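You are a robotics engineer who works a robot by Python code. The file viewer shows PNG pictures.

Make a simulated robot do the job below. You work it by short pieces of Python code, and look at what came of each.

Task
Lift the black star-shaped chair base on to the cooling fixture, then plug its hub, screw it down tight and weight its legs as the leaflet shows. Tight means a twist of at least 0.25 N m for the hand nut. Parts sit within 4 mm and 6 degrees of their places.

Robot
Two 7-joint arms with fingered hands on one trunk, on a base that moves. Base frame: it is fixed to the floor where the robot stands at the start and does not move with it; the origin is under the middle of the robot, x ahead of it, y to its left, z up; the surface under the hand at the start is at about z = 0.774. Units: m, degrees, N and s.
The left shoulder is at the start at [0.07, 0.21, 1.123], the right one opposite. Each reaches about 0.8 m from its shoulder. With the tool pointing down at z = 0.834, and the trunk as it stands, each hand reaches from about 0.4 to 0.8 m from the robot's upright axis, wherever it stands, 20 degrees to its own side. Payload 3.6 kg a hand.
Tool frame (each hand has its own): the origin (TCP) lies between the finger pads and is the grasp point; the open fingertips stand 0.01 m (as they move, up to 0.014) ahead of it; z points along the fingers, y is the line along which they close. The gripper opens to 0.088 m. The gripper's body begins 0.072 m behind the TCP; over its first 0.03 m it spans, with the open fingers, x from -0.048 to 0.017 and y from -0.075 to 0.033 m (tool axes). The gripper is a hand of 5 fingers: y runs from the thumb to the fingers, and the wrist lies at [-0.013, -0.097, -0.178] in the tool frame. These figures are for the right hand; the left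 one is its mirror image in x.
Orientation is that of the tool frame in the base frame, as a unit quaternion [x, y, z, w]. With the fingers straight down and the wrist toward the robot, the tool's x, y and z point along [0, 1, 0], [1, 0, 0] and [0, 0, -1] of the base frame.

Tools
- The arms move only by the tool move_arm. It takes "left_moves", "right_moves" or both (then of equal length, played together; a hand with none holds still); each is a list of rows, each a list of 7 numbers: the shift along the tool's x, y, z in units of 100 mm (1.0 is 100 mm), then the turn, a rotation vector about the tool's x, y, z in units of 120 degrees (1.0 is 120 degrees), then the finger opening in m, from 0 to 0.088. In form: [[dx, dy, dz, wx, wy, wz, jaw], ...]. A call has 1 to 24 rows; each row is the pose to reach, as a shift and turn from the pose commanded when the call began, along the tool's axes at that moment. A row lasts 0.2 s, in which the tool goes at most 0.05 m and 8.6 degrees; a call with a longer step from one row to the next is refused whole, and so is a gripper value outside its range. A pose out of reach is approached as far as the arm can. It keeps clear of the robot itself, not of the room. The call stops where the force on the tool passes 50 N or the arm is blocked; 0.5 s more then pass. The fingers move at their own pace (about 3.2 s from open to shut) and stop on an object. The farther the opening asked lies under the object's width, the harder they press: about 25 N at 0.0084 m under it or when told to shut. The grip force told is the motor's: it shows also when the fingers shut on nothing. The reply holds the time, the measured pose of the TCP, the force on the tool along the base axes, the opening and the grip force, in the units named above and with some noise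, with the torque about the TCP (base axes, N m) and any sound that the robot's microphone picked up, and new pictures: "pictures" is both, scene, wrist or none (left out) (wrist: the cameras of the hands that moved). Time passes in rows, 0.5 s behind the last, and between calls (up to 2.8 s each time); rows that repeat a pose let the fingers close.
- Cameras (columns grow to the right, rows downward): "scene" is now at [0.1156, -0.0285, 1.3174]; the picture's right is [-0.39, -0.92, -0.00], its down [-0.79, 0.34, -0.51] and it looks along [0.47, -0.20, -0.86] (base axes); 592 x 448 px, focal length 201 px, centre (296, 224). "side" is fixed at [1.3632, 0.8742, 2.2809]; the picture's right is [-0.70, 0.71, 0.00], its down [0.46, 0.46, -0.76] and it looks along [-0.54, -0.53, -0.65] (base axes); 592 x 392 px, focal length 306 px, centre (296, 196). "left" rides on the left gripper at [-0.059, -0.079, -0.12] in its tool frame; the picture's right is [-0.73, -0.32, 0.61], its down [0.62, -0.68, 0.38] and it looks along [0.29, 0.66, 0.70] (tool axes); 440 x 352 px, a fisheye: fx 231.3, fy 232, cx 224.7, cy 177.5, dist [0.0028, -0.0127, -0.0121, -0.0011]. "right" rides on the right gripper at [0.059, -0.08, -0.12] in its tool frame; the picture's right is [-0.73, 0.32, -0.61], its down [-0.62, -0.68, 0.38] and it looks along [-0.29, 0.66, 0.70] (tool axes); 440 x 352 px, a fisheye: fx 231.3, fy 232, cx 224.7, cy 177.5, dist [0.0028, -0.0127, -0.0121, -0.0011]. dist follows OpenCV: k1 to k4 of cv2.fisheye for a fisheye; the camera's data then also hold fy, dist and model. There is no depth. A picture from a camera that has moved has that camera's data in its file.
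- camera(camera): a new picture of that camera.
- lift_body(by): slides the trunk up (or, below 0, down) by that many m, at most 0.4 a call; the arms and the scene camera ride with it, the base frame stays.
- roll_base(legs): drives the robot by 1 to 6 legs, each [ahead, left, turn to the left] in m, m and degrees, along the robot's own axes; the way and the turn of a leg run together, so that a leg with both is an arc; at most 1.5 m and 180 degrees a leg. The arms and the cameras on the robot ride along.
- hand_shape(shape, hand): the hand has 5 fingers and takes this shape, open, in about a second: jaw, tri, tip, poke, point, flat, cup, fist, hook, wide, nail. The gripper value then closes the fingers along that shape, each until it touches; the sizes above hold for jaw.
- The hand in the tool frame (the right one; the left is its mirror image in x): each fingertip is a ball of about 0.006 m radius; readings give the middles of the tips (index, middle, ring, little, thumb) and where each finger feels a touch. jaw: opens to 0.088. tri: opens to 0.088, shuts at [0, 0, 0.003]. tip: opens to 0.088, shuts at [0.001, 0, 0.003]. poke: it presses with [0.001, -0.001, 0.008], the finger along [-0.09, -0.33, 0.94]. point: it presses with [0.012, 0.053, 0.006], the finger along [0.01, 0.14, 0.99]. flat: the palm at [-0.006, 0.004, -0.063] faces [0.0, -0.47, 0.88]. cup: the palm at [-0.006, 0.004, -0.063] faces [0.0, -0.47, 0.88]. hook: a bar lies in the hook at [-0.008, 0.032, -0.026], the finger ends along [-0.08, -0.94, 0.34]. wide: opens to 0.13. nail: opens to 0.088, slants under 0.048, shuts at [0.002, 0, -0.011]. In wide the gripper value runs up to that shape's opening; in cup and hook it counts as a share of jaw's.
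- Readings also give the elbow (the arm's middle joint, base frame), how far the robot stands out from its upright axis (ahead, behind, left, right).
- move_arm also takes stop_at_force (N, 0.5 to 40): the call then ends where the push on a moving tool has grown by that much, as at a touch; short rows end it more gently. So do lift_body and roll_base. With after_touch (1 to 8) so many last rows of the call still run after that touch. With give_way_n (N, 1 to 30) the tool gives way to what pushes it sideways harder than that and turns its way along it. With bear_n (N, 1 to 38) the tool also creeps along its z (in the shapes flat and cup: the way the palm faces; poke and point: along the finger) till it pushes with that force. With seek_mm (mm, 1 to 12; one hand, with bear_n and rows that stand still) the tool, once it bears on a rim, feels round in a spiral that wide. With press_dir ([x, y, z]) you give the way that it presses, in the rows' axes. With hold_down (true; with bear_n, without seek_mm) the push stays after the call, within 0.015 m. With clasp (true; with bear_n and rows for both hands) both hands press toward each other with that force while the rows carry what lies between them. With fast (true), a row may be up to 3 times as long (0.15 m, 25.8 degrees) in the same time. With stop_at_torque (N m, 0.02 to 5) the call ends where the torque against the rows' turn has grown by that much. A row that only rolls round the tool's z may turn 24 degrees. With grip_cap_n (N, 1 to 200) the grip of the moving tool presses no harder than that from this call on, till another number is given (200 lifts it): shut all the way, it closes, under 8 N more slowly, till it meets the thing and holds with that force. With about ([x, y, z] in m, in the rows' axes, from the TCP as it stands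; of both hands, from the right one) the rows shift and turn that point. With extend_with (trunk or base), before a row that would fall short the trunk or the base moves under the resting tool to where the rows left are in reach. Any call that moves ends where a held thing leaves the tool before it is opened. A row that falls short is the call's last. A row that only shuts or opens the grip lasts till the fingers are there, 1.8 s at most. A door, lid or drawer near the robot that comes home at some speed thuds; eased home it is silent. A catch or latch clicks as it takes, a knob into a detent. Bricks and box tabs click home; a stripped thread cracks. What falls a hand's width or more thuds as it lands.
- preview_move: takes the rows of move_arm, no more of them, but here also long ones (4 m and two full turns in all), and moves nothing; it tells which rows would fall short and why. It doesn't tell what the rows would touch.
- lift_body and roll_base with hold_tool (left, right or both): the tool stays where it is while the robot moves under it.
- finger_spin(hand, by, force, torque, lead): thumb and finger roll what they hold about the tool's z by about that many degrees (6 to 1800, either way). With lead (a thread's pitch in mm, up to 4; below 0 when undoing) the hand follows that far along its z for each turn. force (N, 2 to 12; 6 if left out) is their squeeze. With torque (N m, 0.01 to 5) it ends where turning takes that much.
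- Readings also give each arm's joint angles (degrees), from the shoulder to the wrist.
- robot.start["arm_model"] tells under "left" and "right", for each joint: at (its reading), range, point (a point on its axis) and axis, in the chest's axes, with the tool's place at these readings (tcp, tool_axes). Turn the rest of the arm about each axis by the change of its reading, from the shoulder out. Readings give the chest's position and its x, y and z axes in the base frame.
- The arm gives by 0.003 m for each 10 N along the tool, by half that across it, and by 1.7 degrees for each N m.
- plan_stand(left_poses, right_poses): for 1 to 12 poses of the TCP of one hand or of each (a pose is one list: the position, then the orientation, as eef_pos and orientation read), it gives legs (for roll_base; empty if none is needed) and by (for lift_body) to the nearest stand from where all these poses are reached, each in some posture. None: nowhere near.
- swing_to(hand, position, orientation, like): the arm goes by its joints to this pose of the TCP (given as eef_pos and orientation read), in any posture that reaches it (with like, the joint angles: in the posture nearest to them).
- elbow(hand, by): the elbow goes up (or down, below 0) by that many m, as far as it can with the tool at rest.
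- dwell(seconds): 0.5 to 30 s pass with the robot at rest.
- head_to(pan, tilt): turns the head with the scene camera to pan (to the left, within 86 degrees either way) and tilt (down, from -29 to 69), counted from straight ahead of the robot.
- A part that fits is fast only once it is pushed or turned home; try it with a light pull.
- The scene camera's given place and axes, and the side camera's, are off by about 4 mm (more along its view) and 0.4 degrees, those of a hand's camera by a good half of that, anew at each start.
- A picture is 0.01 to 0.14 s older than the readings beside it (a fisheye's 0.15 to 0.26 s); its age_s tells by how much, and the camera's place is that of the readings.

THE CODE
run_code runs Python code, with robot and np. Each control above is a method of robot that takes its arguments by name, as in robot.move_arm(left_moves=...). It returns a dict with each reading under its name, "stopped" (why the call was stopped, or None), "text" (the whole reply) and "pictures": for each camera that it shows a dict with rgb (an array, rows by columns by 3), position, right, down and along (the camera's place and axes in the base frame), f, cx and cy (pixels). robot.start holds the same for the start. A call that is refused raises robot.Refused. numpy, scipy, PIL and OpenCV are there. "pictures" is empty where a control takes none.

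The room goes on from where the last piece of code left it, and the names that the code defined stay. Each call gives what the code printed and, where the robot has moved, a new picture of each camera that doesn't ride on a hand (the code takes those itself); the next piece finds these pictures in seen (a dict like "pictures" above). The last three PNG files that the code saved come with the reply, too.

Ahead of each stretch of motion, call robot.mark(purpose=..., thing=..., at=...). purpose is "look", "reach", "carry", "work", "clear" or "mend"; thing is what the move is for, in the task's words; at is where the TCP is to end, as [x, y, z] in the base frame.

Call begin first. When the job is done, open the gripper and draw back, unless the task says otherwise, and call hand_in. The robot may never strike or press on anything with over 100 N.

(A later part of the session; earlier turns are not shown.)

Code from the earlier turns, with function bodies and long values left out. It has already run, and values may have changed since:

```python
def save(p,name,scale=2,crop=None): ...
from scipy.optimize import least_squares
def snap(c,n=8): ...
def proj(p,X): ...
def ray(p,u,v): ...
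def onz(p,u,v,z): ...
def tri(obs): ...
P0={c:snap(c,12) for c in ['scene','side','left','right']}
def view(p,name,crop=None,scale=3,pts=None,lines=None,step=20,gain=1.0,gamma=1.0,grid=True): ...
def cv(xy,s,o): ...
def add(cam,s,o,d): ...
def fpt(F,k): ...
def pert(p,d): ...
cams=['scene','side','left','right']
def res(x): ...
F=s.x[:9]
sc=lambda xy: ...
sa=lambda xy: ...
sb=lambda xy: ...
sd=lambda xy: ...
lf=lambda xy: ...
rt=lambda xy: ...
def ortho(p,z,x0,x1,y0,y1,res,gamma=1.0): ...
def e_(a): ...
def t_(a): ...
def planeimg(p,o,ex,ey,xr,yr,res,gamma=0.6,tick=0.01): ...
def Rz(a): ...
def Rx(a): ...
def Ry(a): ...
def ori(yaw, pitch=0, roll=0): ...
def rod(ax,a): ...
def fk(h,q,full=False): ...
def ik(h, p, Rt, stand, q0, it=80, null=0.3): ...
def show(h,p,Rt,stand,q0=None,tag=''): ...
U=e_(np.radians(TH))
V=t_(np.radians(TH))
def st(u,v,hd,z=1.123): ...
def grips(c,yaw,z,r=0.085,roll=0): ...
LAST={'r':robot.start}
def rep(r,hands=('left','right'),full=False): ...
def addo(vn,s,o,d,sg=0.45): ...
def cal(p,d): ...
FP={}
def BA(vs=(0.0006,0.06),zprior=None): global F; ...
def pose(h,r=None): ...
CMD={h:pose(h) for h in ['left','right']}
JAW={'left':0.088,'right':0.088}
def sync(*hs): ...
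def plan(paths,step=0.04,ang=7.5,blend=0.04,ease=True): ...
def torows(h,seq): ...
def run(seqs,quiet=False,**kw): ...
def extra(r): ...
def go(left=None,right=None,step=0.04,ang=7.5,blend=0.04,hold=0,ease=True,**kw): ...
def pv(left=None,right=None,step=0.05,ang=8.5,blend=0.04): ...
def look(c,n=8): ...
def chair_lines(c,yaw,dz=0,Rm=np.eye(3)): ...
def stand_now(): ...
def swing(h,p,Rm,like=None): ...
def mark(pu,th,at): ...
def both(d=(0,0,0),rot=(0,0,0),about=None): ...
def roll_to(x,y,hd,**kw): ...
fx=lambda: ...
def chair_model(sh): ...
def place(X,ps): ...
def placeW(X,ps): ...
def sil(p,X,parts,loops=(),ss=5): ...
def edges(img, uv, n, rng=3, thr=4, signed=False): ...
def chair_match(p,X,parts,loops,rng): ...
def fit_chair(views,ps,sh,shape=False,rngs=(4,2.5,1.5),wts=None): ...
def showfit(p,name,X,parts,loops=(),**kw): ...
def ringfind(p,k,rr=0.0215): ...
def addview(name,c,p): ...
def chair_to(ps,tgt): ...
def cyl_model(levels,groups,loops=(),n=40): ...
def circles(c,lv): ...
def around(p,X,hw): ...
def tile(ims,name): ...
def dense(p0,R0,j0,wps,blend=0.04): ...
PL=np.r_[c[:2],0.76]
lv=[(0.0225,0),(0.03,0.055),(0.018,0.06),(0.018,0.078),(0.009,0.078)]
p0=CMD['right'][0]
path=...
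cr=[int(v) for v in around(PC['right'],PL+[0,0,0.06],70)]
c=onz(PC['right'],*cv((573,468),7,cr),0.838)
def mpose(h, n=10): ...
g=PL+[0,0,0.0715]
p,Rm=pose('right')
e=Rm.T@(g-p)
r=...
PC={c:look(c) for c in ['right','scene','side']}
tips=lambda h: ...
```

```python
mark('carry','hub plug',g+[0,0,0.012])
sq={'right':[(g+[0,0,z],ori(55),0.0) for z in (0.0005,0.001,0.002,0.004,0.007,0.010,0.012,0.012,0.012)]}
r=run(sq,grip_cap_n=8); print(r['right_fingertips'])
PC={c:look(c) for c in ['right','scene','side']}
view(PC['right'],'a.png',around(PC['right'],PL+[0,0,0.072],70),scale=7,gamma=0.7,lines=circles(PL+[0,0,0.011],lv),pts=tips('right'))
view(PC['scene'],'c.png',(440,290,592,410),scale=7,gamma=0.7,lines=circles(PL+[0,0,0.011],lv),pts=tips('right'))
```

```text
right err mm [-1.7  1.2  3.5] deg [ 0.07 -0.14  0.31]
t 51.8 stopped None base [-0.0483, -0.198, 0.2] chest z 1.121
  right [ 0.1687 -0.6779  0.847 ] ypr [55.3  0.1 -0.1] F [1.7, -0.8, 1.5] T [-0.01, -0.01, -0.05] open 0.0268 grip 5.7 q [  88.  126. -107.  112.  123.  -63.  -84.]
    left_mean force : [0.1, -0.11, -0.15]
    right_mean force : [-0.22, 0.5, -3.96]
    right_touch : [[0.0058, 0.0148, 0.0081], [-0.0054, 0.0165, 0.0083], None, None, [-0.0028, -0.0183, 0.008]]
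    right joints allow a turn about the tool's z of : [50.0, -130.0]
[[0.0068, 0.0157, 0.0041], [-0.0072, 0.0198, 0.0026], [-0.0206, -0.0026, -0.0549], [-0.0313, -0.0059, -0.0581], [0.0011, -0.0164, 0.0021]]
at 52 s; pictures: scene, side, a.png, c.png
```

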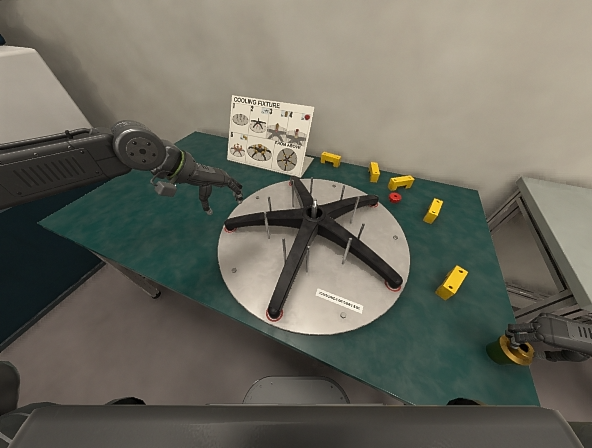

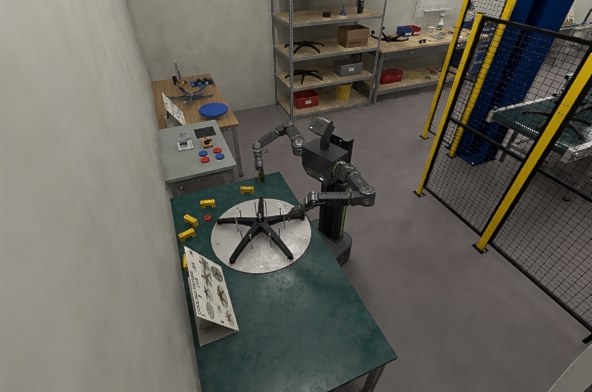

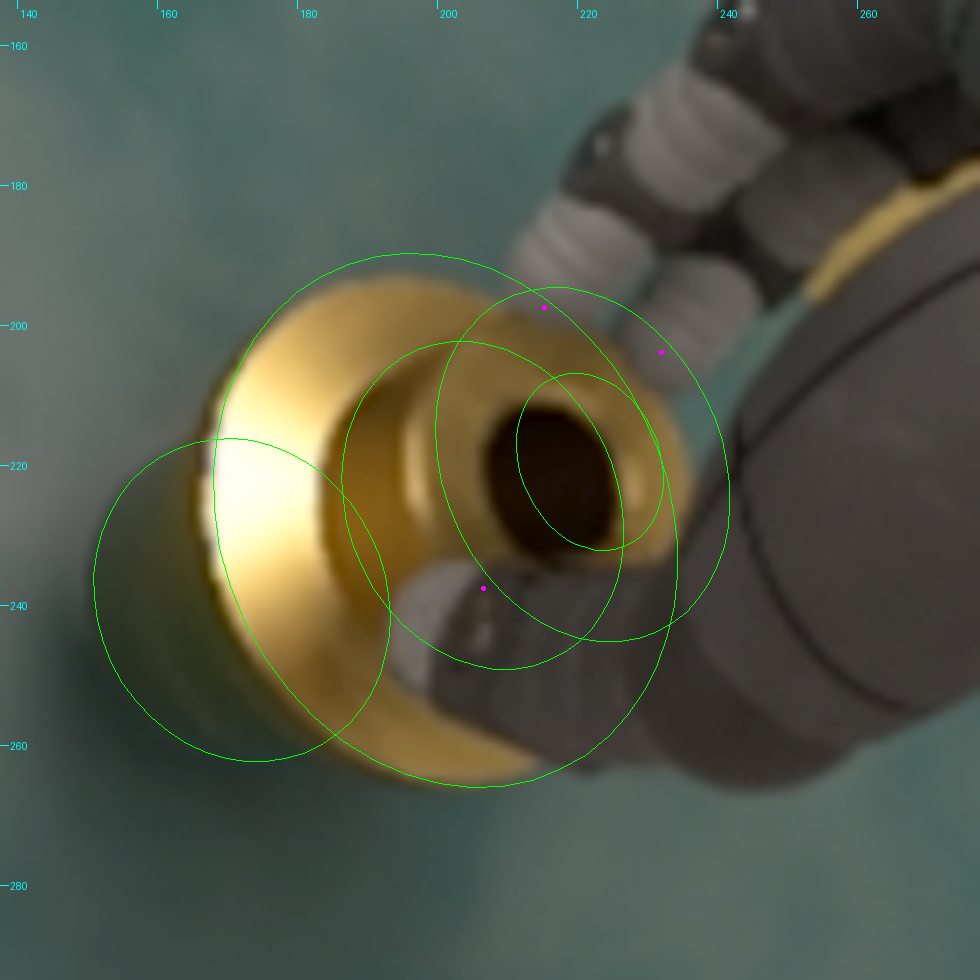

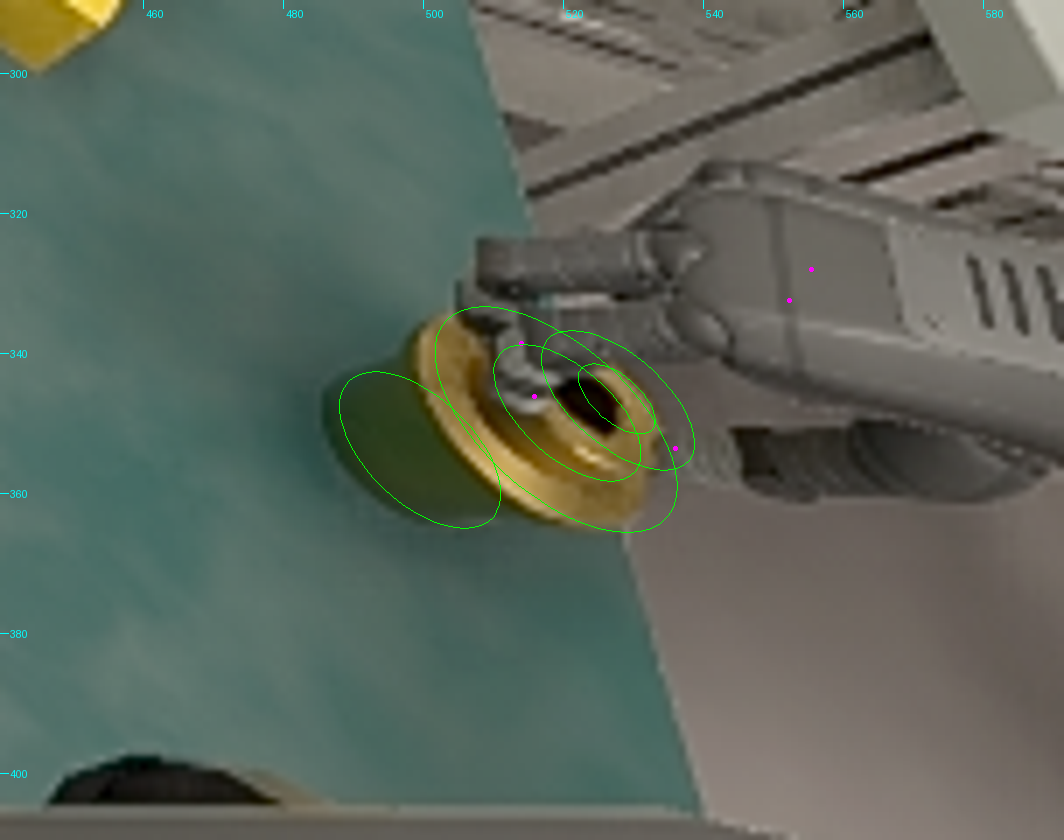

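```python
mark('mend','hub plug',PL+[0,0,0.0705])
sync('right'); p0=CMD['right'][0]
r=run({'right':[(p0,CMD['right'][1],0.046)]})
PC={c:look(c) for c in ['right','scene']}
def plug_fit(p,c0,z0=0.76,Rm=np.eye(3)):
    # match the flange rim and the bore of the standing plug
    c=np.array(c0,float); b=np.linspace(0,2*np.pi,72,endpoint=False)
    ring=np.stack([0.0298*np.cos(b),0.0298*np.sin(b),0.055+0*b],-1)
    a=p['rgb'].astype(float); yel=a[...,0]
    for rng in (6,3,2):
        uv=proj(p,c+ring); t=np.roll(uv,-1,0)-np.roll(uv,1,0); n=np.stack([t[:,1],-t[:,0]],-1); n/=np.linalg.norm(n,axis=1)[:,None]
        if ((uv-uv.mean(0))*n).sum()<0: n=-n
        ok,tg,_=edges(yel,uv,n,rng,10,True)
        s=least_squares(lambda x:((proj(p,np.r_[x,c[2]]+ring[ok])-tg[ok])*n[ok]).sum(1),c[:2],loss='cauchy',f_scale=0.4,x_scale=0.001); c[:2]=s.x
    return c,ok.sum(),np.median(np.abs(s.fun))
print(plug_fit(PC['right'],PL),plug_fit(PC['scene'],PL))
PL=plug_fit(PC['right'],PL)[0]
view(PC['right'],'a.png',around(PC['right'],PL+[0,0,0.06],70),scale=7,gamma=0.7,lines=circles(PL,lv),pts=tips('right'))
```

```text
right err mm [0.6 0.2 1.1] deg [-0.08  0.14 -0.  ]
t 54.2 stopped None base [-0.0483, -0.198, 0.2] chest z 1.121
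  right [ 0.1693 -0.6777  0.8481] ypr [55.3 -0.   0. ] F [-0.2, 0.6, 0.0] T [0.0, 0.01, -0.04] open 0.0466 grip 0.1 q [  88.  127. -107.  112.  123.  -63.  -84.]
    left_mean force : [0.05, -0.1, 0.0]
    right_mean force : [0.24, -0.03, 0.04]
    right joints allow a turn about the tool's z of : [50.0, -130.0]
(array([ 0.1729, -0.6778,  0.76  ]), np.int64(38), np.float64(0.17229969671164197)) (array([ 0.172 , -0.6825,  0.76  ]), np.int64(51), np.float64(0.16070989117751583))
at 54 s; pictures: scene, side, a.png
```

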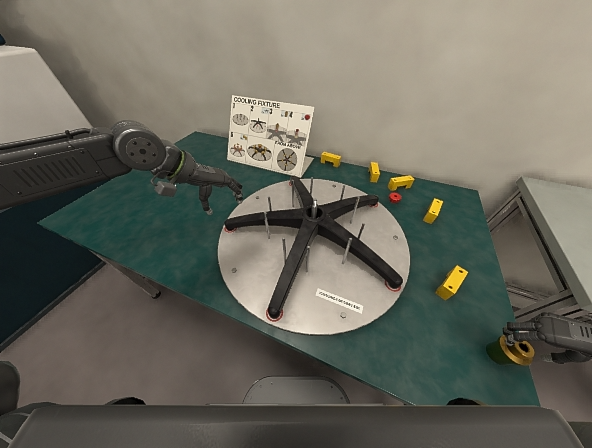

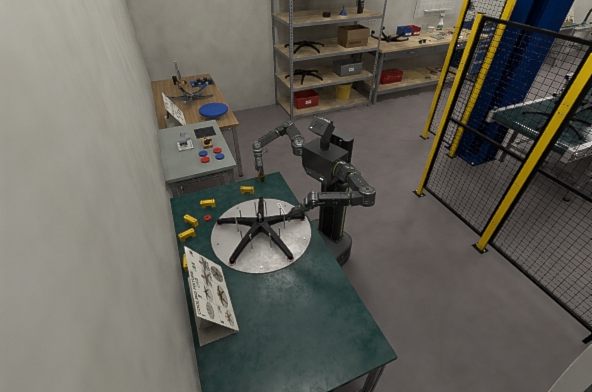

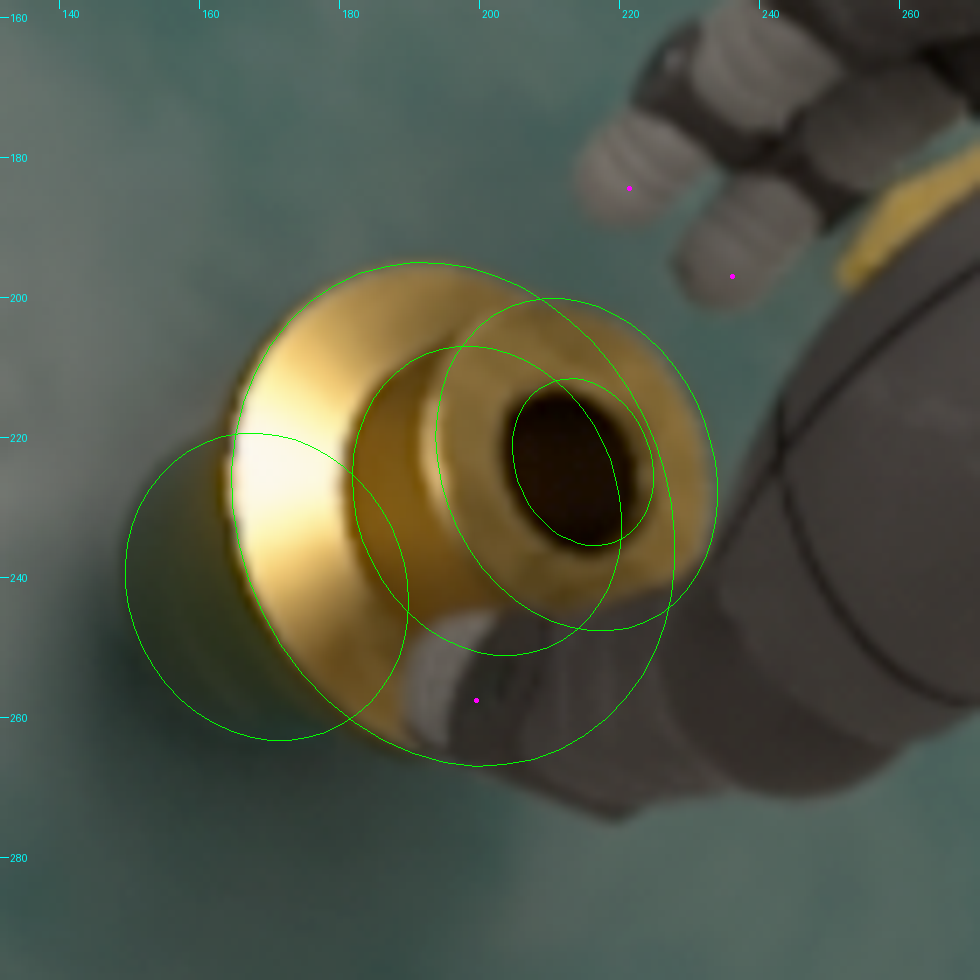

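```python
cr=[int(v) for v in around(PC['right'],PL+[0,0,0.06],70)]
c=onz(PC['right'],*cv((574,468),7,cr),0.838); print(c); PL[:2]=c[:2]+[0.0003,0]
sync('right'); g=PL+[0,0,0.0712]
mark('mend','hub plug',g)
# going down, the arm has been ending about (1.5,-1) mm from where it ends going up
bias=np.array([0.0012,-0.0009,-0.001])
r=go(right=[(g-bias+[0,0,0.009],ori(55),0.046),(g-bias,ori(55),0.046)],step=0.005)
p,Rm=pose('right'); e=Rm.T@(g-p); print('plug in tool',e)
if abs(e[0])<0.0013 and abs(e[1])<0.002:
    r=run({'right':[(*CMD['right'],0.0)]},grip_cap_n=6); print(r['right_fingertips'])
    t=r.get('right_touch')
    if t and t[0] and t[1] and t[4] and abs(t[4][0])<0.003:
        r=run({'right':[(*CMD['right'],0.0)]*2},grip_cap_n=15); print(r['right_fingertips'])
PC={c:look(c) for c in ['right','scene']}
view(PC['right'],'a.png',around(PC['right'],PL+[0,0,0.06],70),scale=7,gamma=0.7,lines=circles(PL,lv),pts=tips('right'))
```

```text
[ 0.1714 -0.6786  0.838 ]
   right err mm [-0.6 -0.  -4.3] deg [ 0.    0.   -0.28]
t 55.6 stopped None base [-0.0483, -0.198, 0.2] chest z 1.121
  right [ 0.1699 -0.6777  0.8279] ypr [54.7 -0.   0. ] F [0.1, -0.6, 0.5] T [0.0, -0.03, -0.01] open 0.0466 grip 0.1 q [  89.  125. -111.  111.  123.  -60.  -86.]
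    right joints allow a turn about the tool's z of : [50.0, -130.0]
plug in tool [-0.0019  0.0003 -0.0033]
at 56 s; pictures: scene, side, a.png
```

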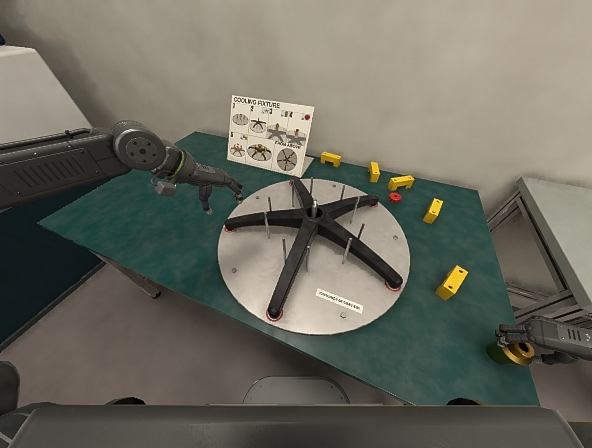

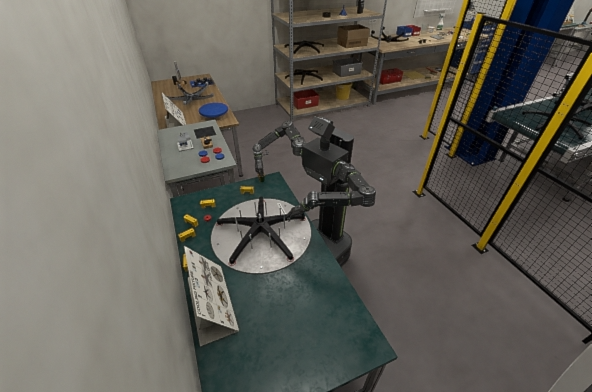

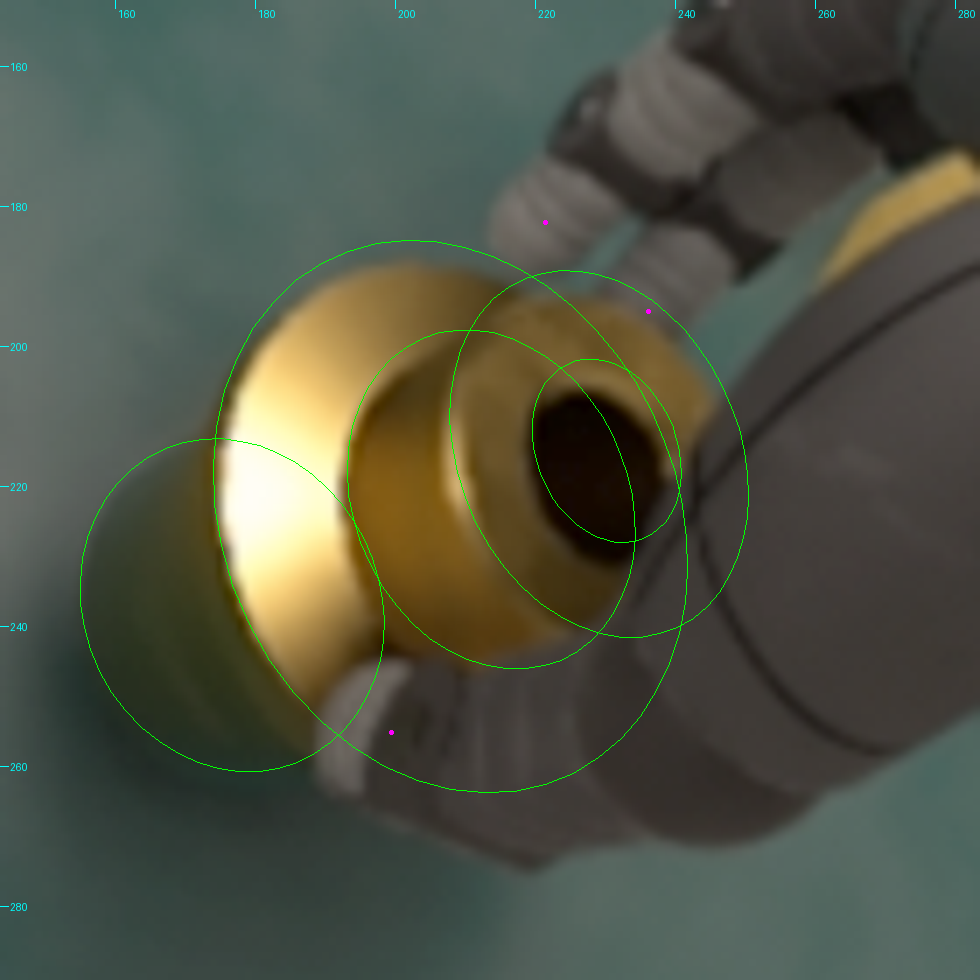

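```python
cr=[int(v) for v in around(PC['right'],PL+[0,0,0.06],70)]
p,Rm=pose('right')
for z in (0.836,0.838,0.84):
    c=onz(PC['right'],*cv((605,475),7,cr),z); print(c,Rm.T@(c-p))
print(plug_fit(PC['right'],PL),plug_fit(PC['scene'],PL))
raw=robot.camera(camera='right')['pictures']['right']; print(Rm.T@(raw['position']-p))
view(PC['right'],'a.png',None,scale=2.5,gamma=0.7,pts=np.r_[fx(),list(FP.values())])
view(PC['scene'],'c.png',(440,290,592,410),scale=7,gamma=0.7,lines=circles(PL,lv),pts=tips('right'))
```

```text
[ 0.1724 -0.6805  0.836 ] [-0.0036 -0.0009 -0.0081]
[ 0.1706 -0.681   0.838 ] [-0.0025 -0.0023 -0.0101]
[ 0.1689 -0.6816  0.84  ] [-0.0014 -0.0037 -0.0121]
(array([ 0.1723, -0.6807,  0.76  ]), np.int64(24), np.float64(0.1413583302785391)) (array([ 0.1716, -0.6829,  0.76  ]), np.int64(38), np.float64(0.15393456630800878))
[ 0.0603 -0.0806 -0.119 ]
at 56 s; pictures: a.png, c.png
```

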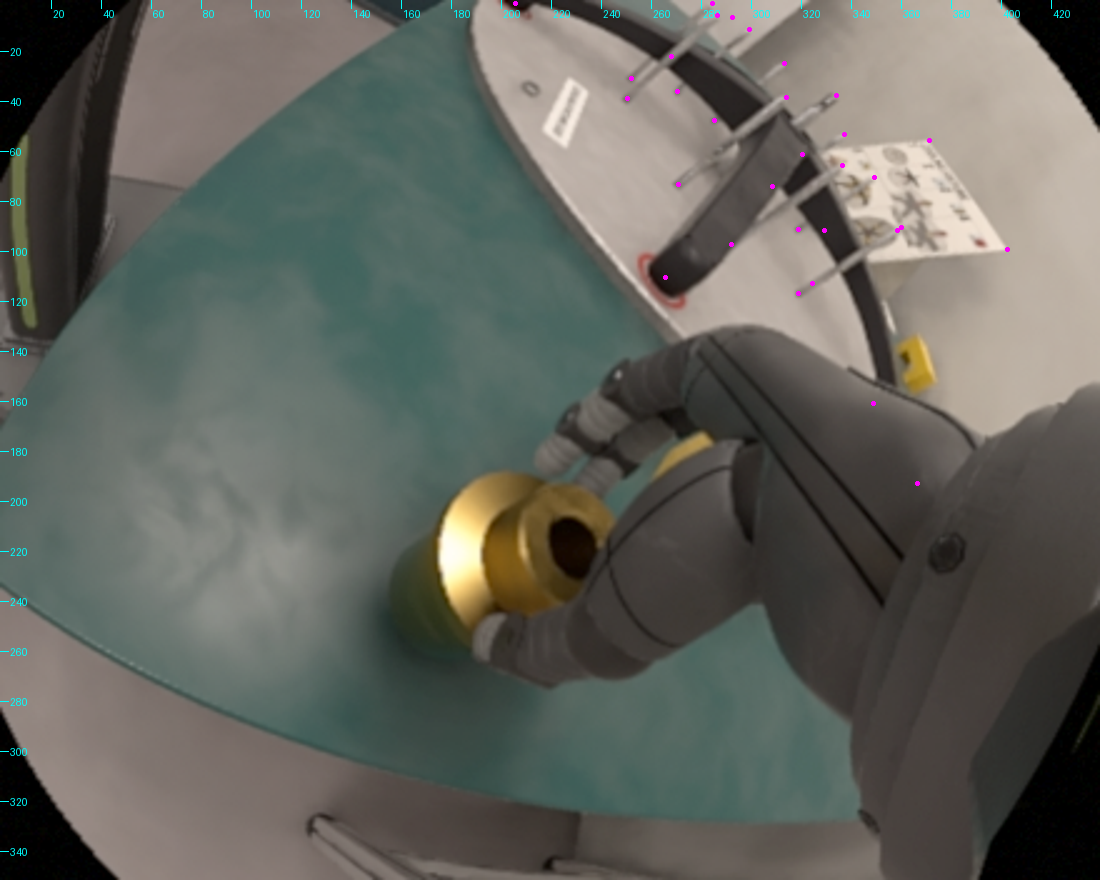

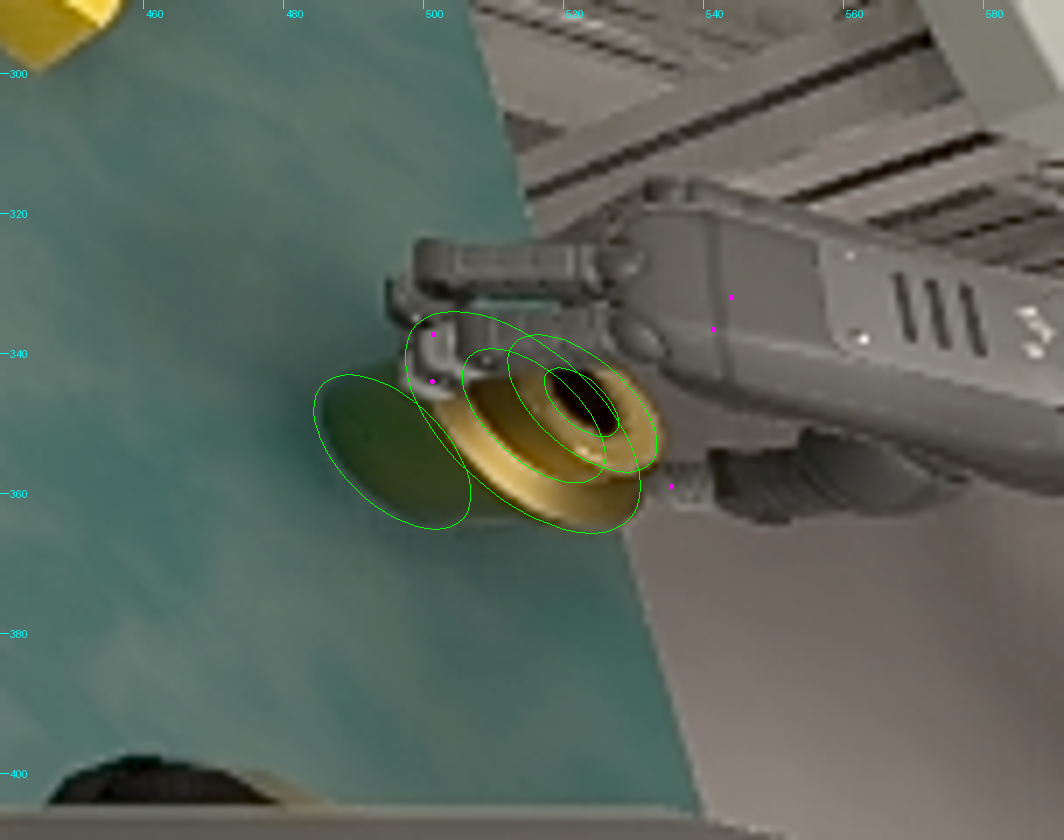

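```python
NOM={'left':np.array([-0.059,-0.079,-0.12]),'right':np.array([0.059,-0.08,-0.12])}
def camM(p):
    M=np.array([p['right'],p['down'],p['along']]).T; u,_,vt=np.linalg.svd(M); return u@vt
RC={h:pose(h,robot.start)[1].T@camM(P0[h]) for h in NOM}
print(RC)
def cpose(h,raw=None):
    raw=raw or robot.camera(camera=h)['pictures'][h]; Rm=camM(raw)@RC[h].T
    return raw['position']-Rm@NOM[h],Rm
def sync(*hs):
    for h in hs or ('left','right'): CMD[h]=cpose(h)
for h in NOM: print(h,cpose(h)[0]-pose(h)[0],cpose(h,P0[h])[0]-pose(h,robot.start)[0])
PL[:2]=[0.1712,-0.6808]
sync('right'); g=PL+[0,0,0.0695]; print(CMD['right'][0],g)
mark('mend','hub plug',g)
r=run({'right':[(g,ori(55),0.046)]})
def plug_in_tool():
    p,Rm=cpose('right'); v=look('right'); c=plug_fit(v,PL+[0,0,0.001])[0]; return Rm.T@(c+[0,0,0.077]-p),v
e,v=plug_in_tool(); print('plug top in tool',e)
if abs(e[0])<0.0016 and abs(e[1])<0.002:
    r=run({'right':[(*CMD['right'],0.0)]},grip_cap_n=6); print(r['right_fingertips'])
    t=r.get('right_touch')
    if t and t[0] and t[1] and t[4] and abs(t[4][0])<0.003:
        r=run({'right':[(*CMD['right'],0.0)]*2},grip_cap_n=15); print(r['right_fingertips'])
e,v=plug_in_tool(); print('plug top in tool',e)
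tips=lambda h:[cpose(h)[0]+cpose(h)[1]@np.array(t) for t in LAST['r'][h+'_fingertips']]
view(v,'a.png',around(v,PL+[0,0,0.06],70),scale=7,gamma=0.7,lines=circles(PL,lv),pts=tips('right'))
```

```text
{'left': array([[-0.7255,  0.6239,  0.2906],
       [-0.3223, -0.6811,  0.6575],
       [ 0.6081,  0.3834,  0.6952]]), 'right': array([[-0.7246, -0.6258, -0.2886],
       [ 0.3242, -0.6791,  0.6585],
       [-0.6081,  0.3836,  0.695 ]])}
left [ 0.      0.0016 -0.0009] [-0.0023  0.001  -0.001 ]
right [-0.0017  0.     -0.0013] [-0.0001  0.0019 -0.0011]
[ 0.1682 -0.6777  0.8266] [ 0.1712 -0.6808  0.8295]
   right err mm [2.4 0.1 0.1] deg [0.14 0.07 0.2 ]
t 56.2 stopped None base [-0.0483, -0.198, 0.2] chest z 1.121
  right [ 0.1736 -0.6807  0.8296] ypr [55.2  0.1  0.1] F [0.3, 0.2, -0.5] T [0.0, 0.0, 0.0] open 0.0466 grip 0.0 q [  89.  124. -111.  110.  123.  -61.  -86.]
    right joints allow a turn about the tool's z of : [50.0, -130.0]
plug top in tool [-0.001   0.0008 -0.0093]
   right err mm [ 2.6  0.1 -0.2] deg [ 0.11 -0.03  0.2 ]
t 57.9 stopped None base [-0.0483, -0.198, 0.2] chest z 1.121
  right [ 0.1738 -0.6807  0.8293] ypr [55.2  0.1  0. ] F [0.5, 0.5, -0.6] T [0.02, 0.0, 0.02] open 0.0302 grip 5.0 q [  89.  124. -111.  110.  123.  -61.  -86.]
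    left_mean force : [-0.1, -0.05, -0.11]
    right_mean force : [0.01, 0.5, 0.28]
    right_touch : [[0.0054, 0.0174, 0.0021], [-0.0056, 0.0155, 0.0027], None, None, [-0.0004, -0.0187, 0.0023]]
    right joints allow a turn about the tool's z of : [50.0, -130.0]
[[0.006, 0.0205, 0.003], [-0.0076, 0.0198, 0.0028], [-0.0214, -0.0053, -0.0505], [-0.031, -0.0072, -0.0562], [-0.0004, -0.0229, 0.0023]]
   right err mm [ 2.6 -1.   0.5] deg [0.03 0.11 0.2 ]
t 58.9 stopped None base [-0.0483, -0.198, 0.2] chest z 1.121
  right [ 0.1738 -0.6818  0.83  ] ypr [55.2 -0.   0.1] F [0.3, -0.1, 1.0] T [0.04, -0.01, -0.02] open 0.0284 grip 14.6 q [  89.  124. -111.  110.  123.  -61.  -86.]
    left_mean force : [-0.12, 0.22, -0.14]
    right_mean force : [0.34, -0.01, 0.26]
    right_touch : [[0.006, 0.0171, 0.0029], [-0.0046, 0.0169, 0.0034], None, None, [-0.0002, -0.0184, 0.0015]]
    right joints allow a turn about the tool's z of : [50.0, -130.0]
[[0.0087, 0.0195, 0.0035], [-0.0068, 0.0184, 0.0029], [-0.0211, -0.0039, -0.0549], [-0.0317, -0.0056, -0.0592], [-0.0003, -0.0218, 0.0017]]
plug top in tool [ 0.0002  0.0008 -0.0098]
at 59 s; pictures: scene, side, a.png
```

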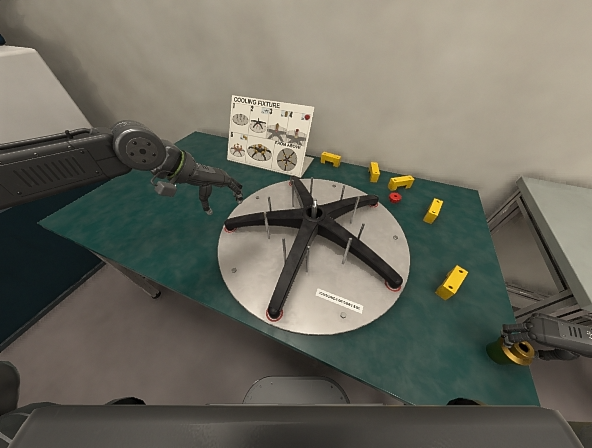

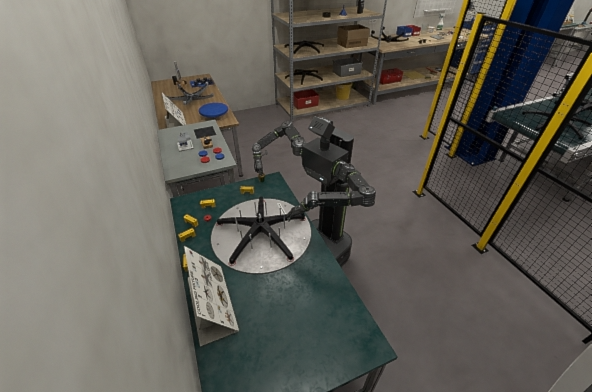

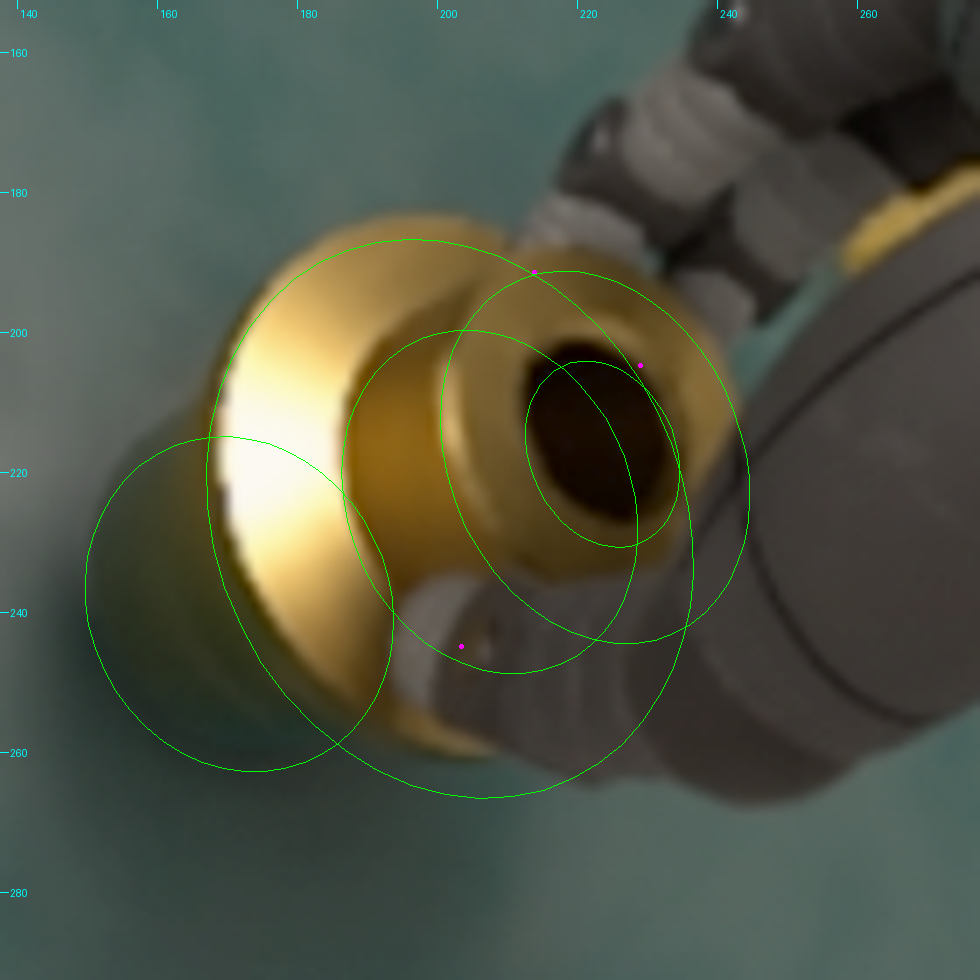

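```python
v0=v
g=CMD['right'][0].copy()
mark('carry','hub plug',g+[0,0,0.015])
sq={'right':[(g+[0,0,z],ori(55),0.0) for z in (0.0003,0.001,0.003,0.007,0.012,0.015,0.015,0.015)]}
r=run(sq,grip_cap_n=19); print(r['right_fingertips'])
v=look('right'); cr=(140,150,280,290)
tile([view(v0,None,cr,5,gamma=0.7),view(v,None,cr,5,gamma=0.7)],'a.png')
view(look('scene'),'c.png',(440,290,592,410),scale=7,gamma=0.7,lines=circles(PL+[0,0,0.015],lv))
```

```text
right err mm [ 2.2 -2.   0.6] deg [0.14 0.07 0.2 ]
t 60.8 stopped None base [-0.0483, -0.198, 0.2] chest z 1.1207
  right [ 0.1734 -0.6828  0.8451] ypr [55.2  0.1  0.1] F [0.5, 0.1, -9.3] T [0.04, 0.01, 0.0] open 0.0242 grip 18.7 q [  88.  125. -108.  111.  123.  -63.  -85.]
    left_mean force : [-0.38, -0.03, -0.05]
    right_mean force : [-0.27, -0.5, -7.97]
    right_touch : [[0.007, 0.0173, 0.003], [-0.0057, 0.0163, 0.0028], None, None, [0.0003, -0.018, 0.0022]]
    right joints allow a turn about the tool's z of : [50.0, -130.0]
[[0.0087, 0.0195, 0.0035], [-0.0075, 0.0187, 0.0031], [-0.0211, -0.0039, -0.0549], [-0.0317, -0.0056, -0.0592], [-0.0003, -0.0217, 0.0017]]
at 61 s; pictures: scene, side, a.png, c.png
```

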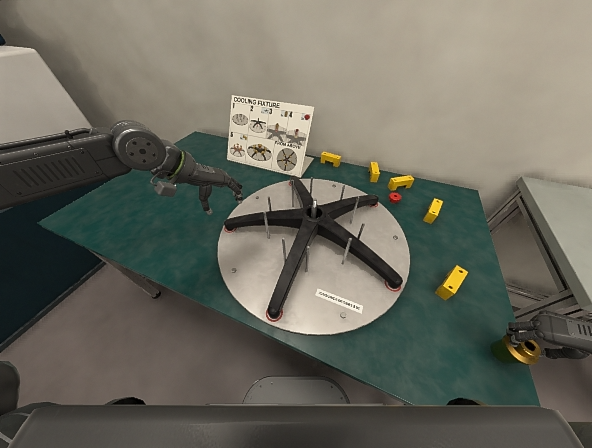

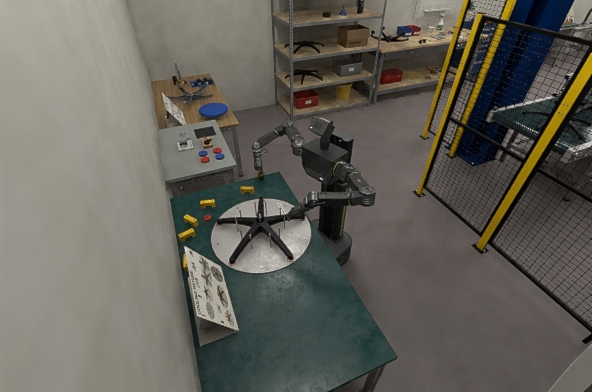

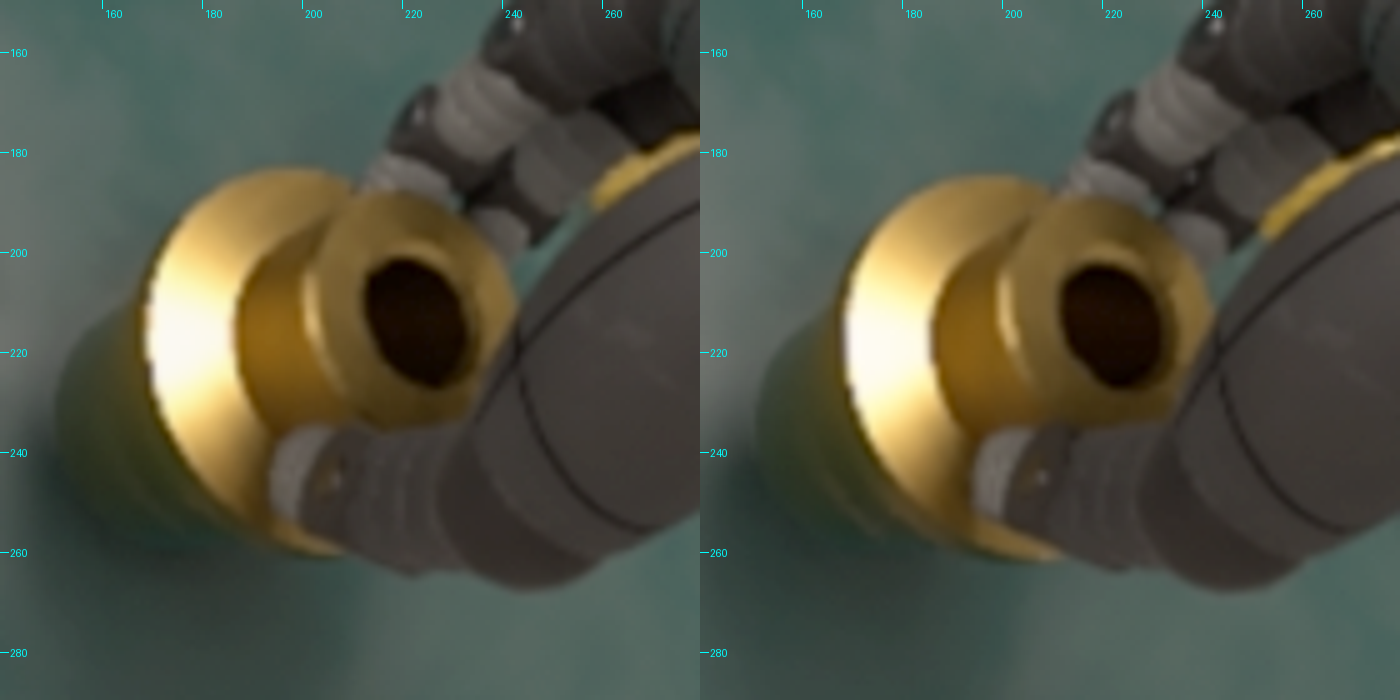

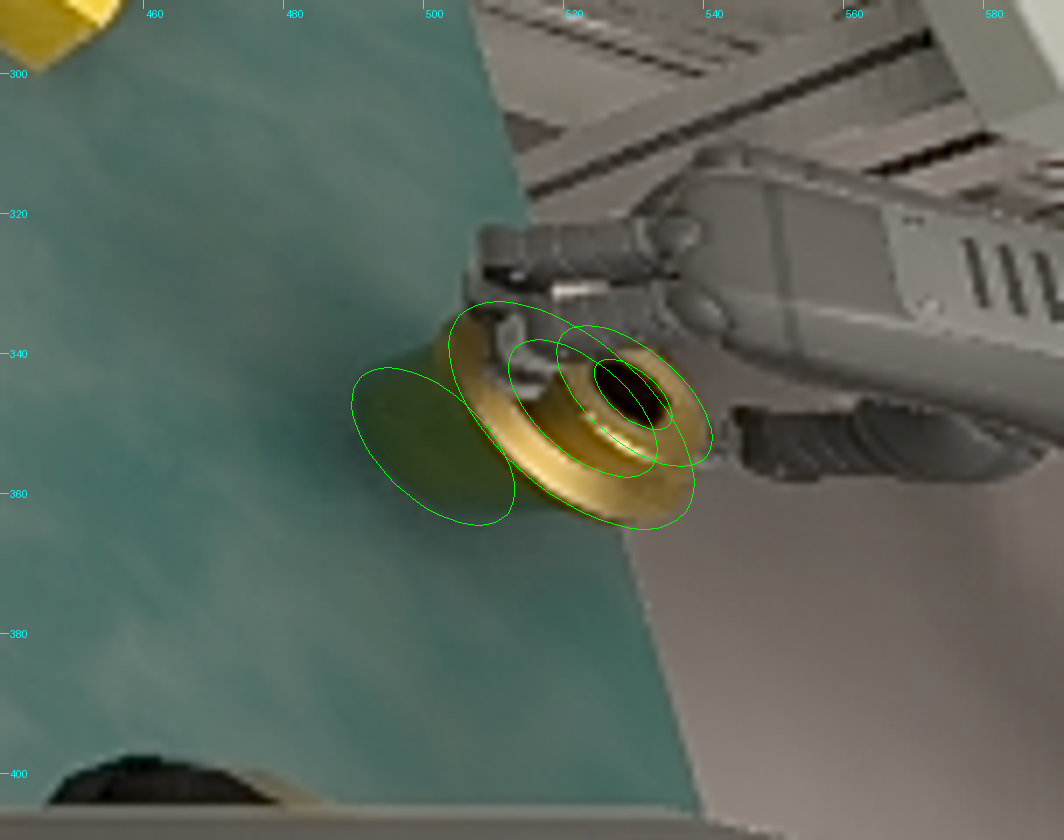

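```python
path=[([0.22,-0.58,0.94],ori(52)),([0.37,-0.42,1.03],ori(46)),([F[0],F[1],1.042],ori(40)),([F[0],F[1],1.016],ori(40))]
r=pv(right=path)
print(len(plan({'right':path},0.029,7.5,0.06)['right']))
if 'short' not in r['text']:
    mark('carry','hub plug',[F[0],F[1],0.895])
    r=go(right=path,step=0.029,blend=0.06)
print(cpose('right')[0])
PD={c:look(c) for c in cams}
p,Rm=cpose('right'); PLh=p+Rm@[0.0002,0.0005,0.0695]
lv=[(0.0225,0),(0.0298,0.056),(0.018,0.06),(0.018,0.078),(0.009,0.078)]
POST=np.array([F[0],F[1],F[2]+F[8]])
ls=lambda:circles(PLh,lv)+circles(POST,[(0.006,0),(0.0075,-0.022)])
view(PD['right'],'a.png',around(PD['right'],PLh+[0,0,0.03],75),scale=7,gamma=0.7,lines=ls())
view(PD['left'],'b.png',around(PD['left'],PLh+[0,0,0.02],60),scale=8,gamma=0.7,lines=ls())
view(PD['scene'],'c.png',around(PD['scene'],PLh+[0,0,0.02],35),scale=12,gamma=0.7,lines=ls())
```

```text
13 rows: every row is in reach
right fingertips at the last pose, as now bent (base frame): [[0.549, -0.235, 1.015], [0.558, -0.248, 1.015], [0.549, -0.273, 1.073], [0.555, -0.281, 1.077], [0.523, -0.268, 1.016]]
24
   right err mm [-0.2 -0.3  2.5] deg [-0.2  -0.16  0.46]
t 66.8 stopped None base [-0.0483, -0.198, 0.2] chest z 1.1216
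  right [ 0.5385 -0.2556  1.0185] ypr [40.5 -0.  -0.3] F [-0.6, 1.3, -8.7] T [-0.01, -0.02, -0.03] open 0.0242 grip 18.7 q [ 91.  33. -77.  91.  79. -68.  18.]
    right_touch : [[0.0064, 0.0172, 0.0031], [-0.0064, 0.0161, 0.0029], None, None, [-0.0008, -0.0185, 0.0018]]
    right joints allow a turn about the tool's z of : [110.0, -60.0]
[ 0.5371 -0.2528  1.0169]
at 67 s; pictures: scene, side, a.png, b.png, c.png
```

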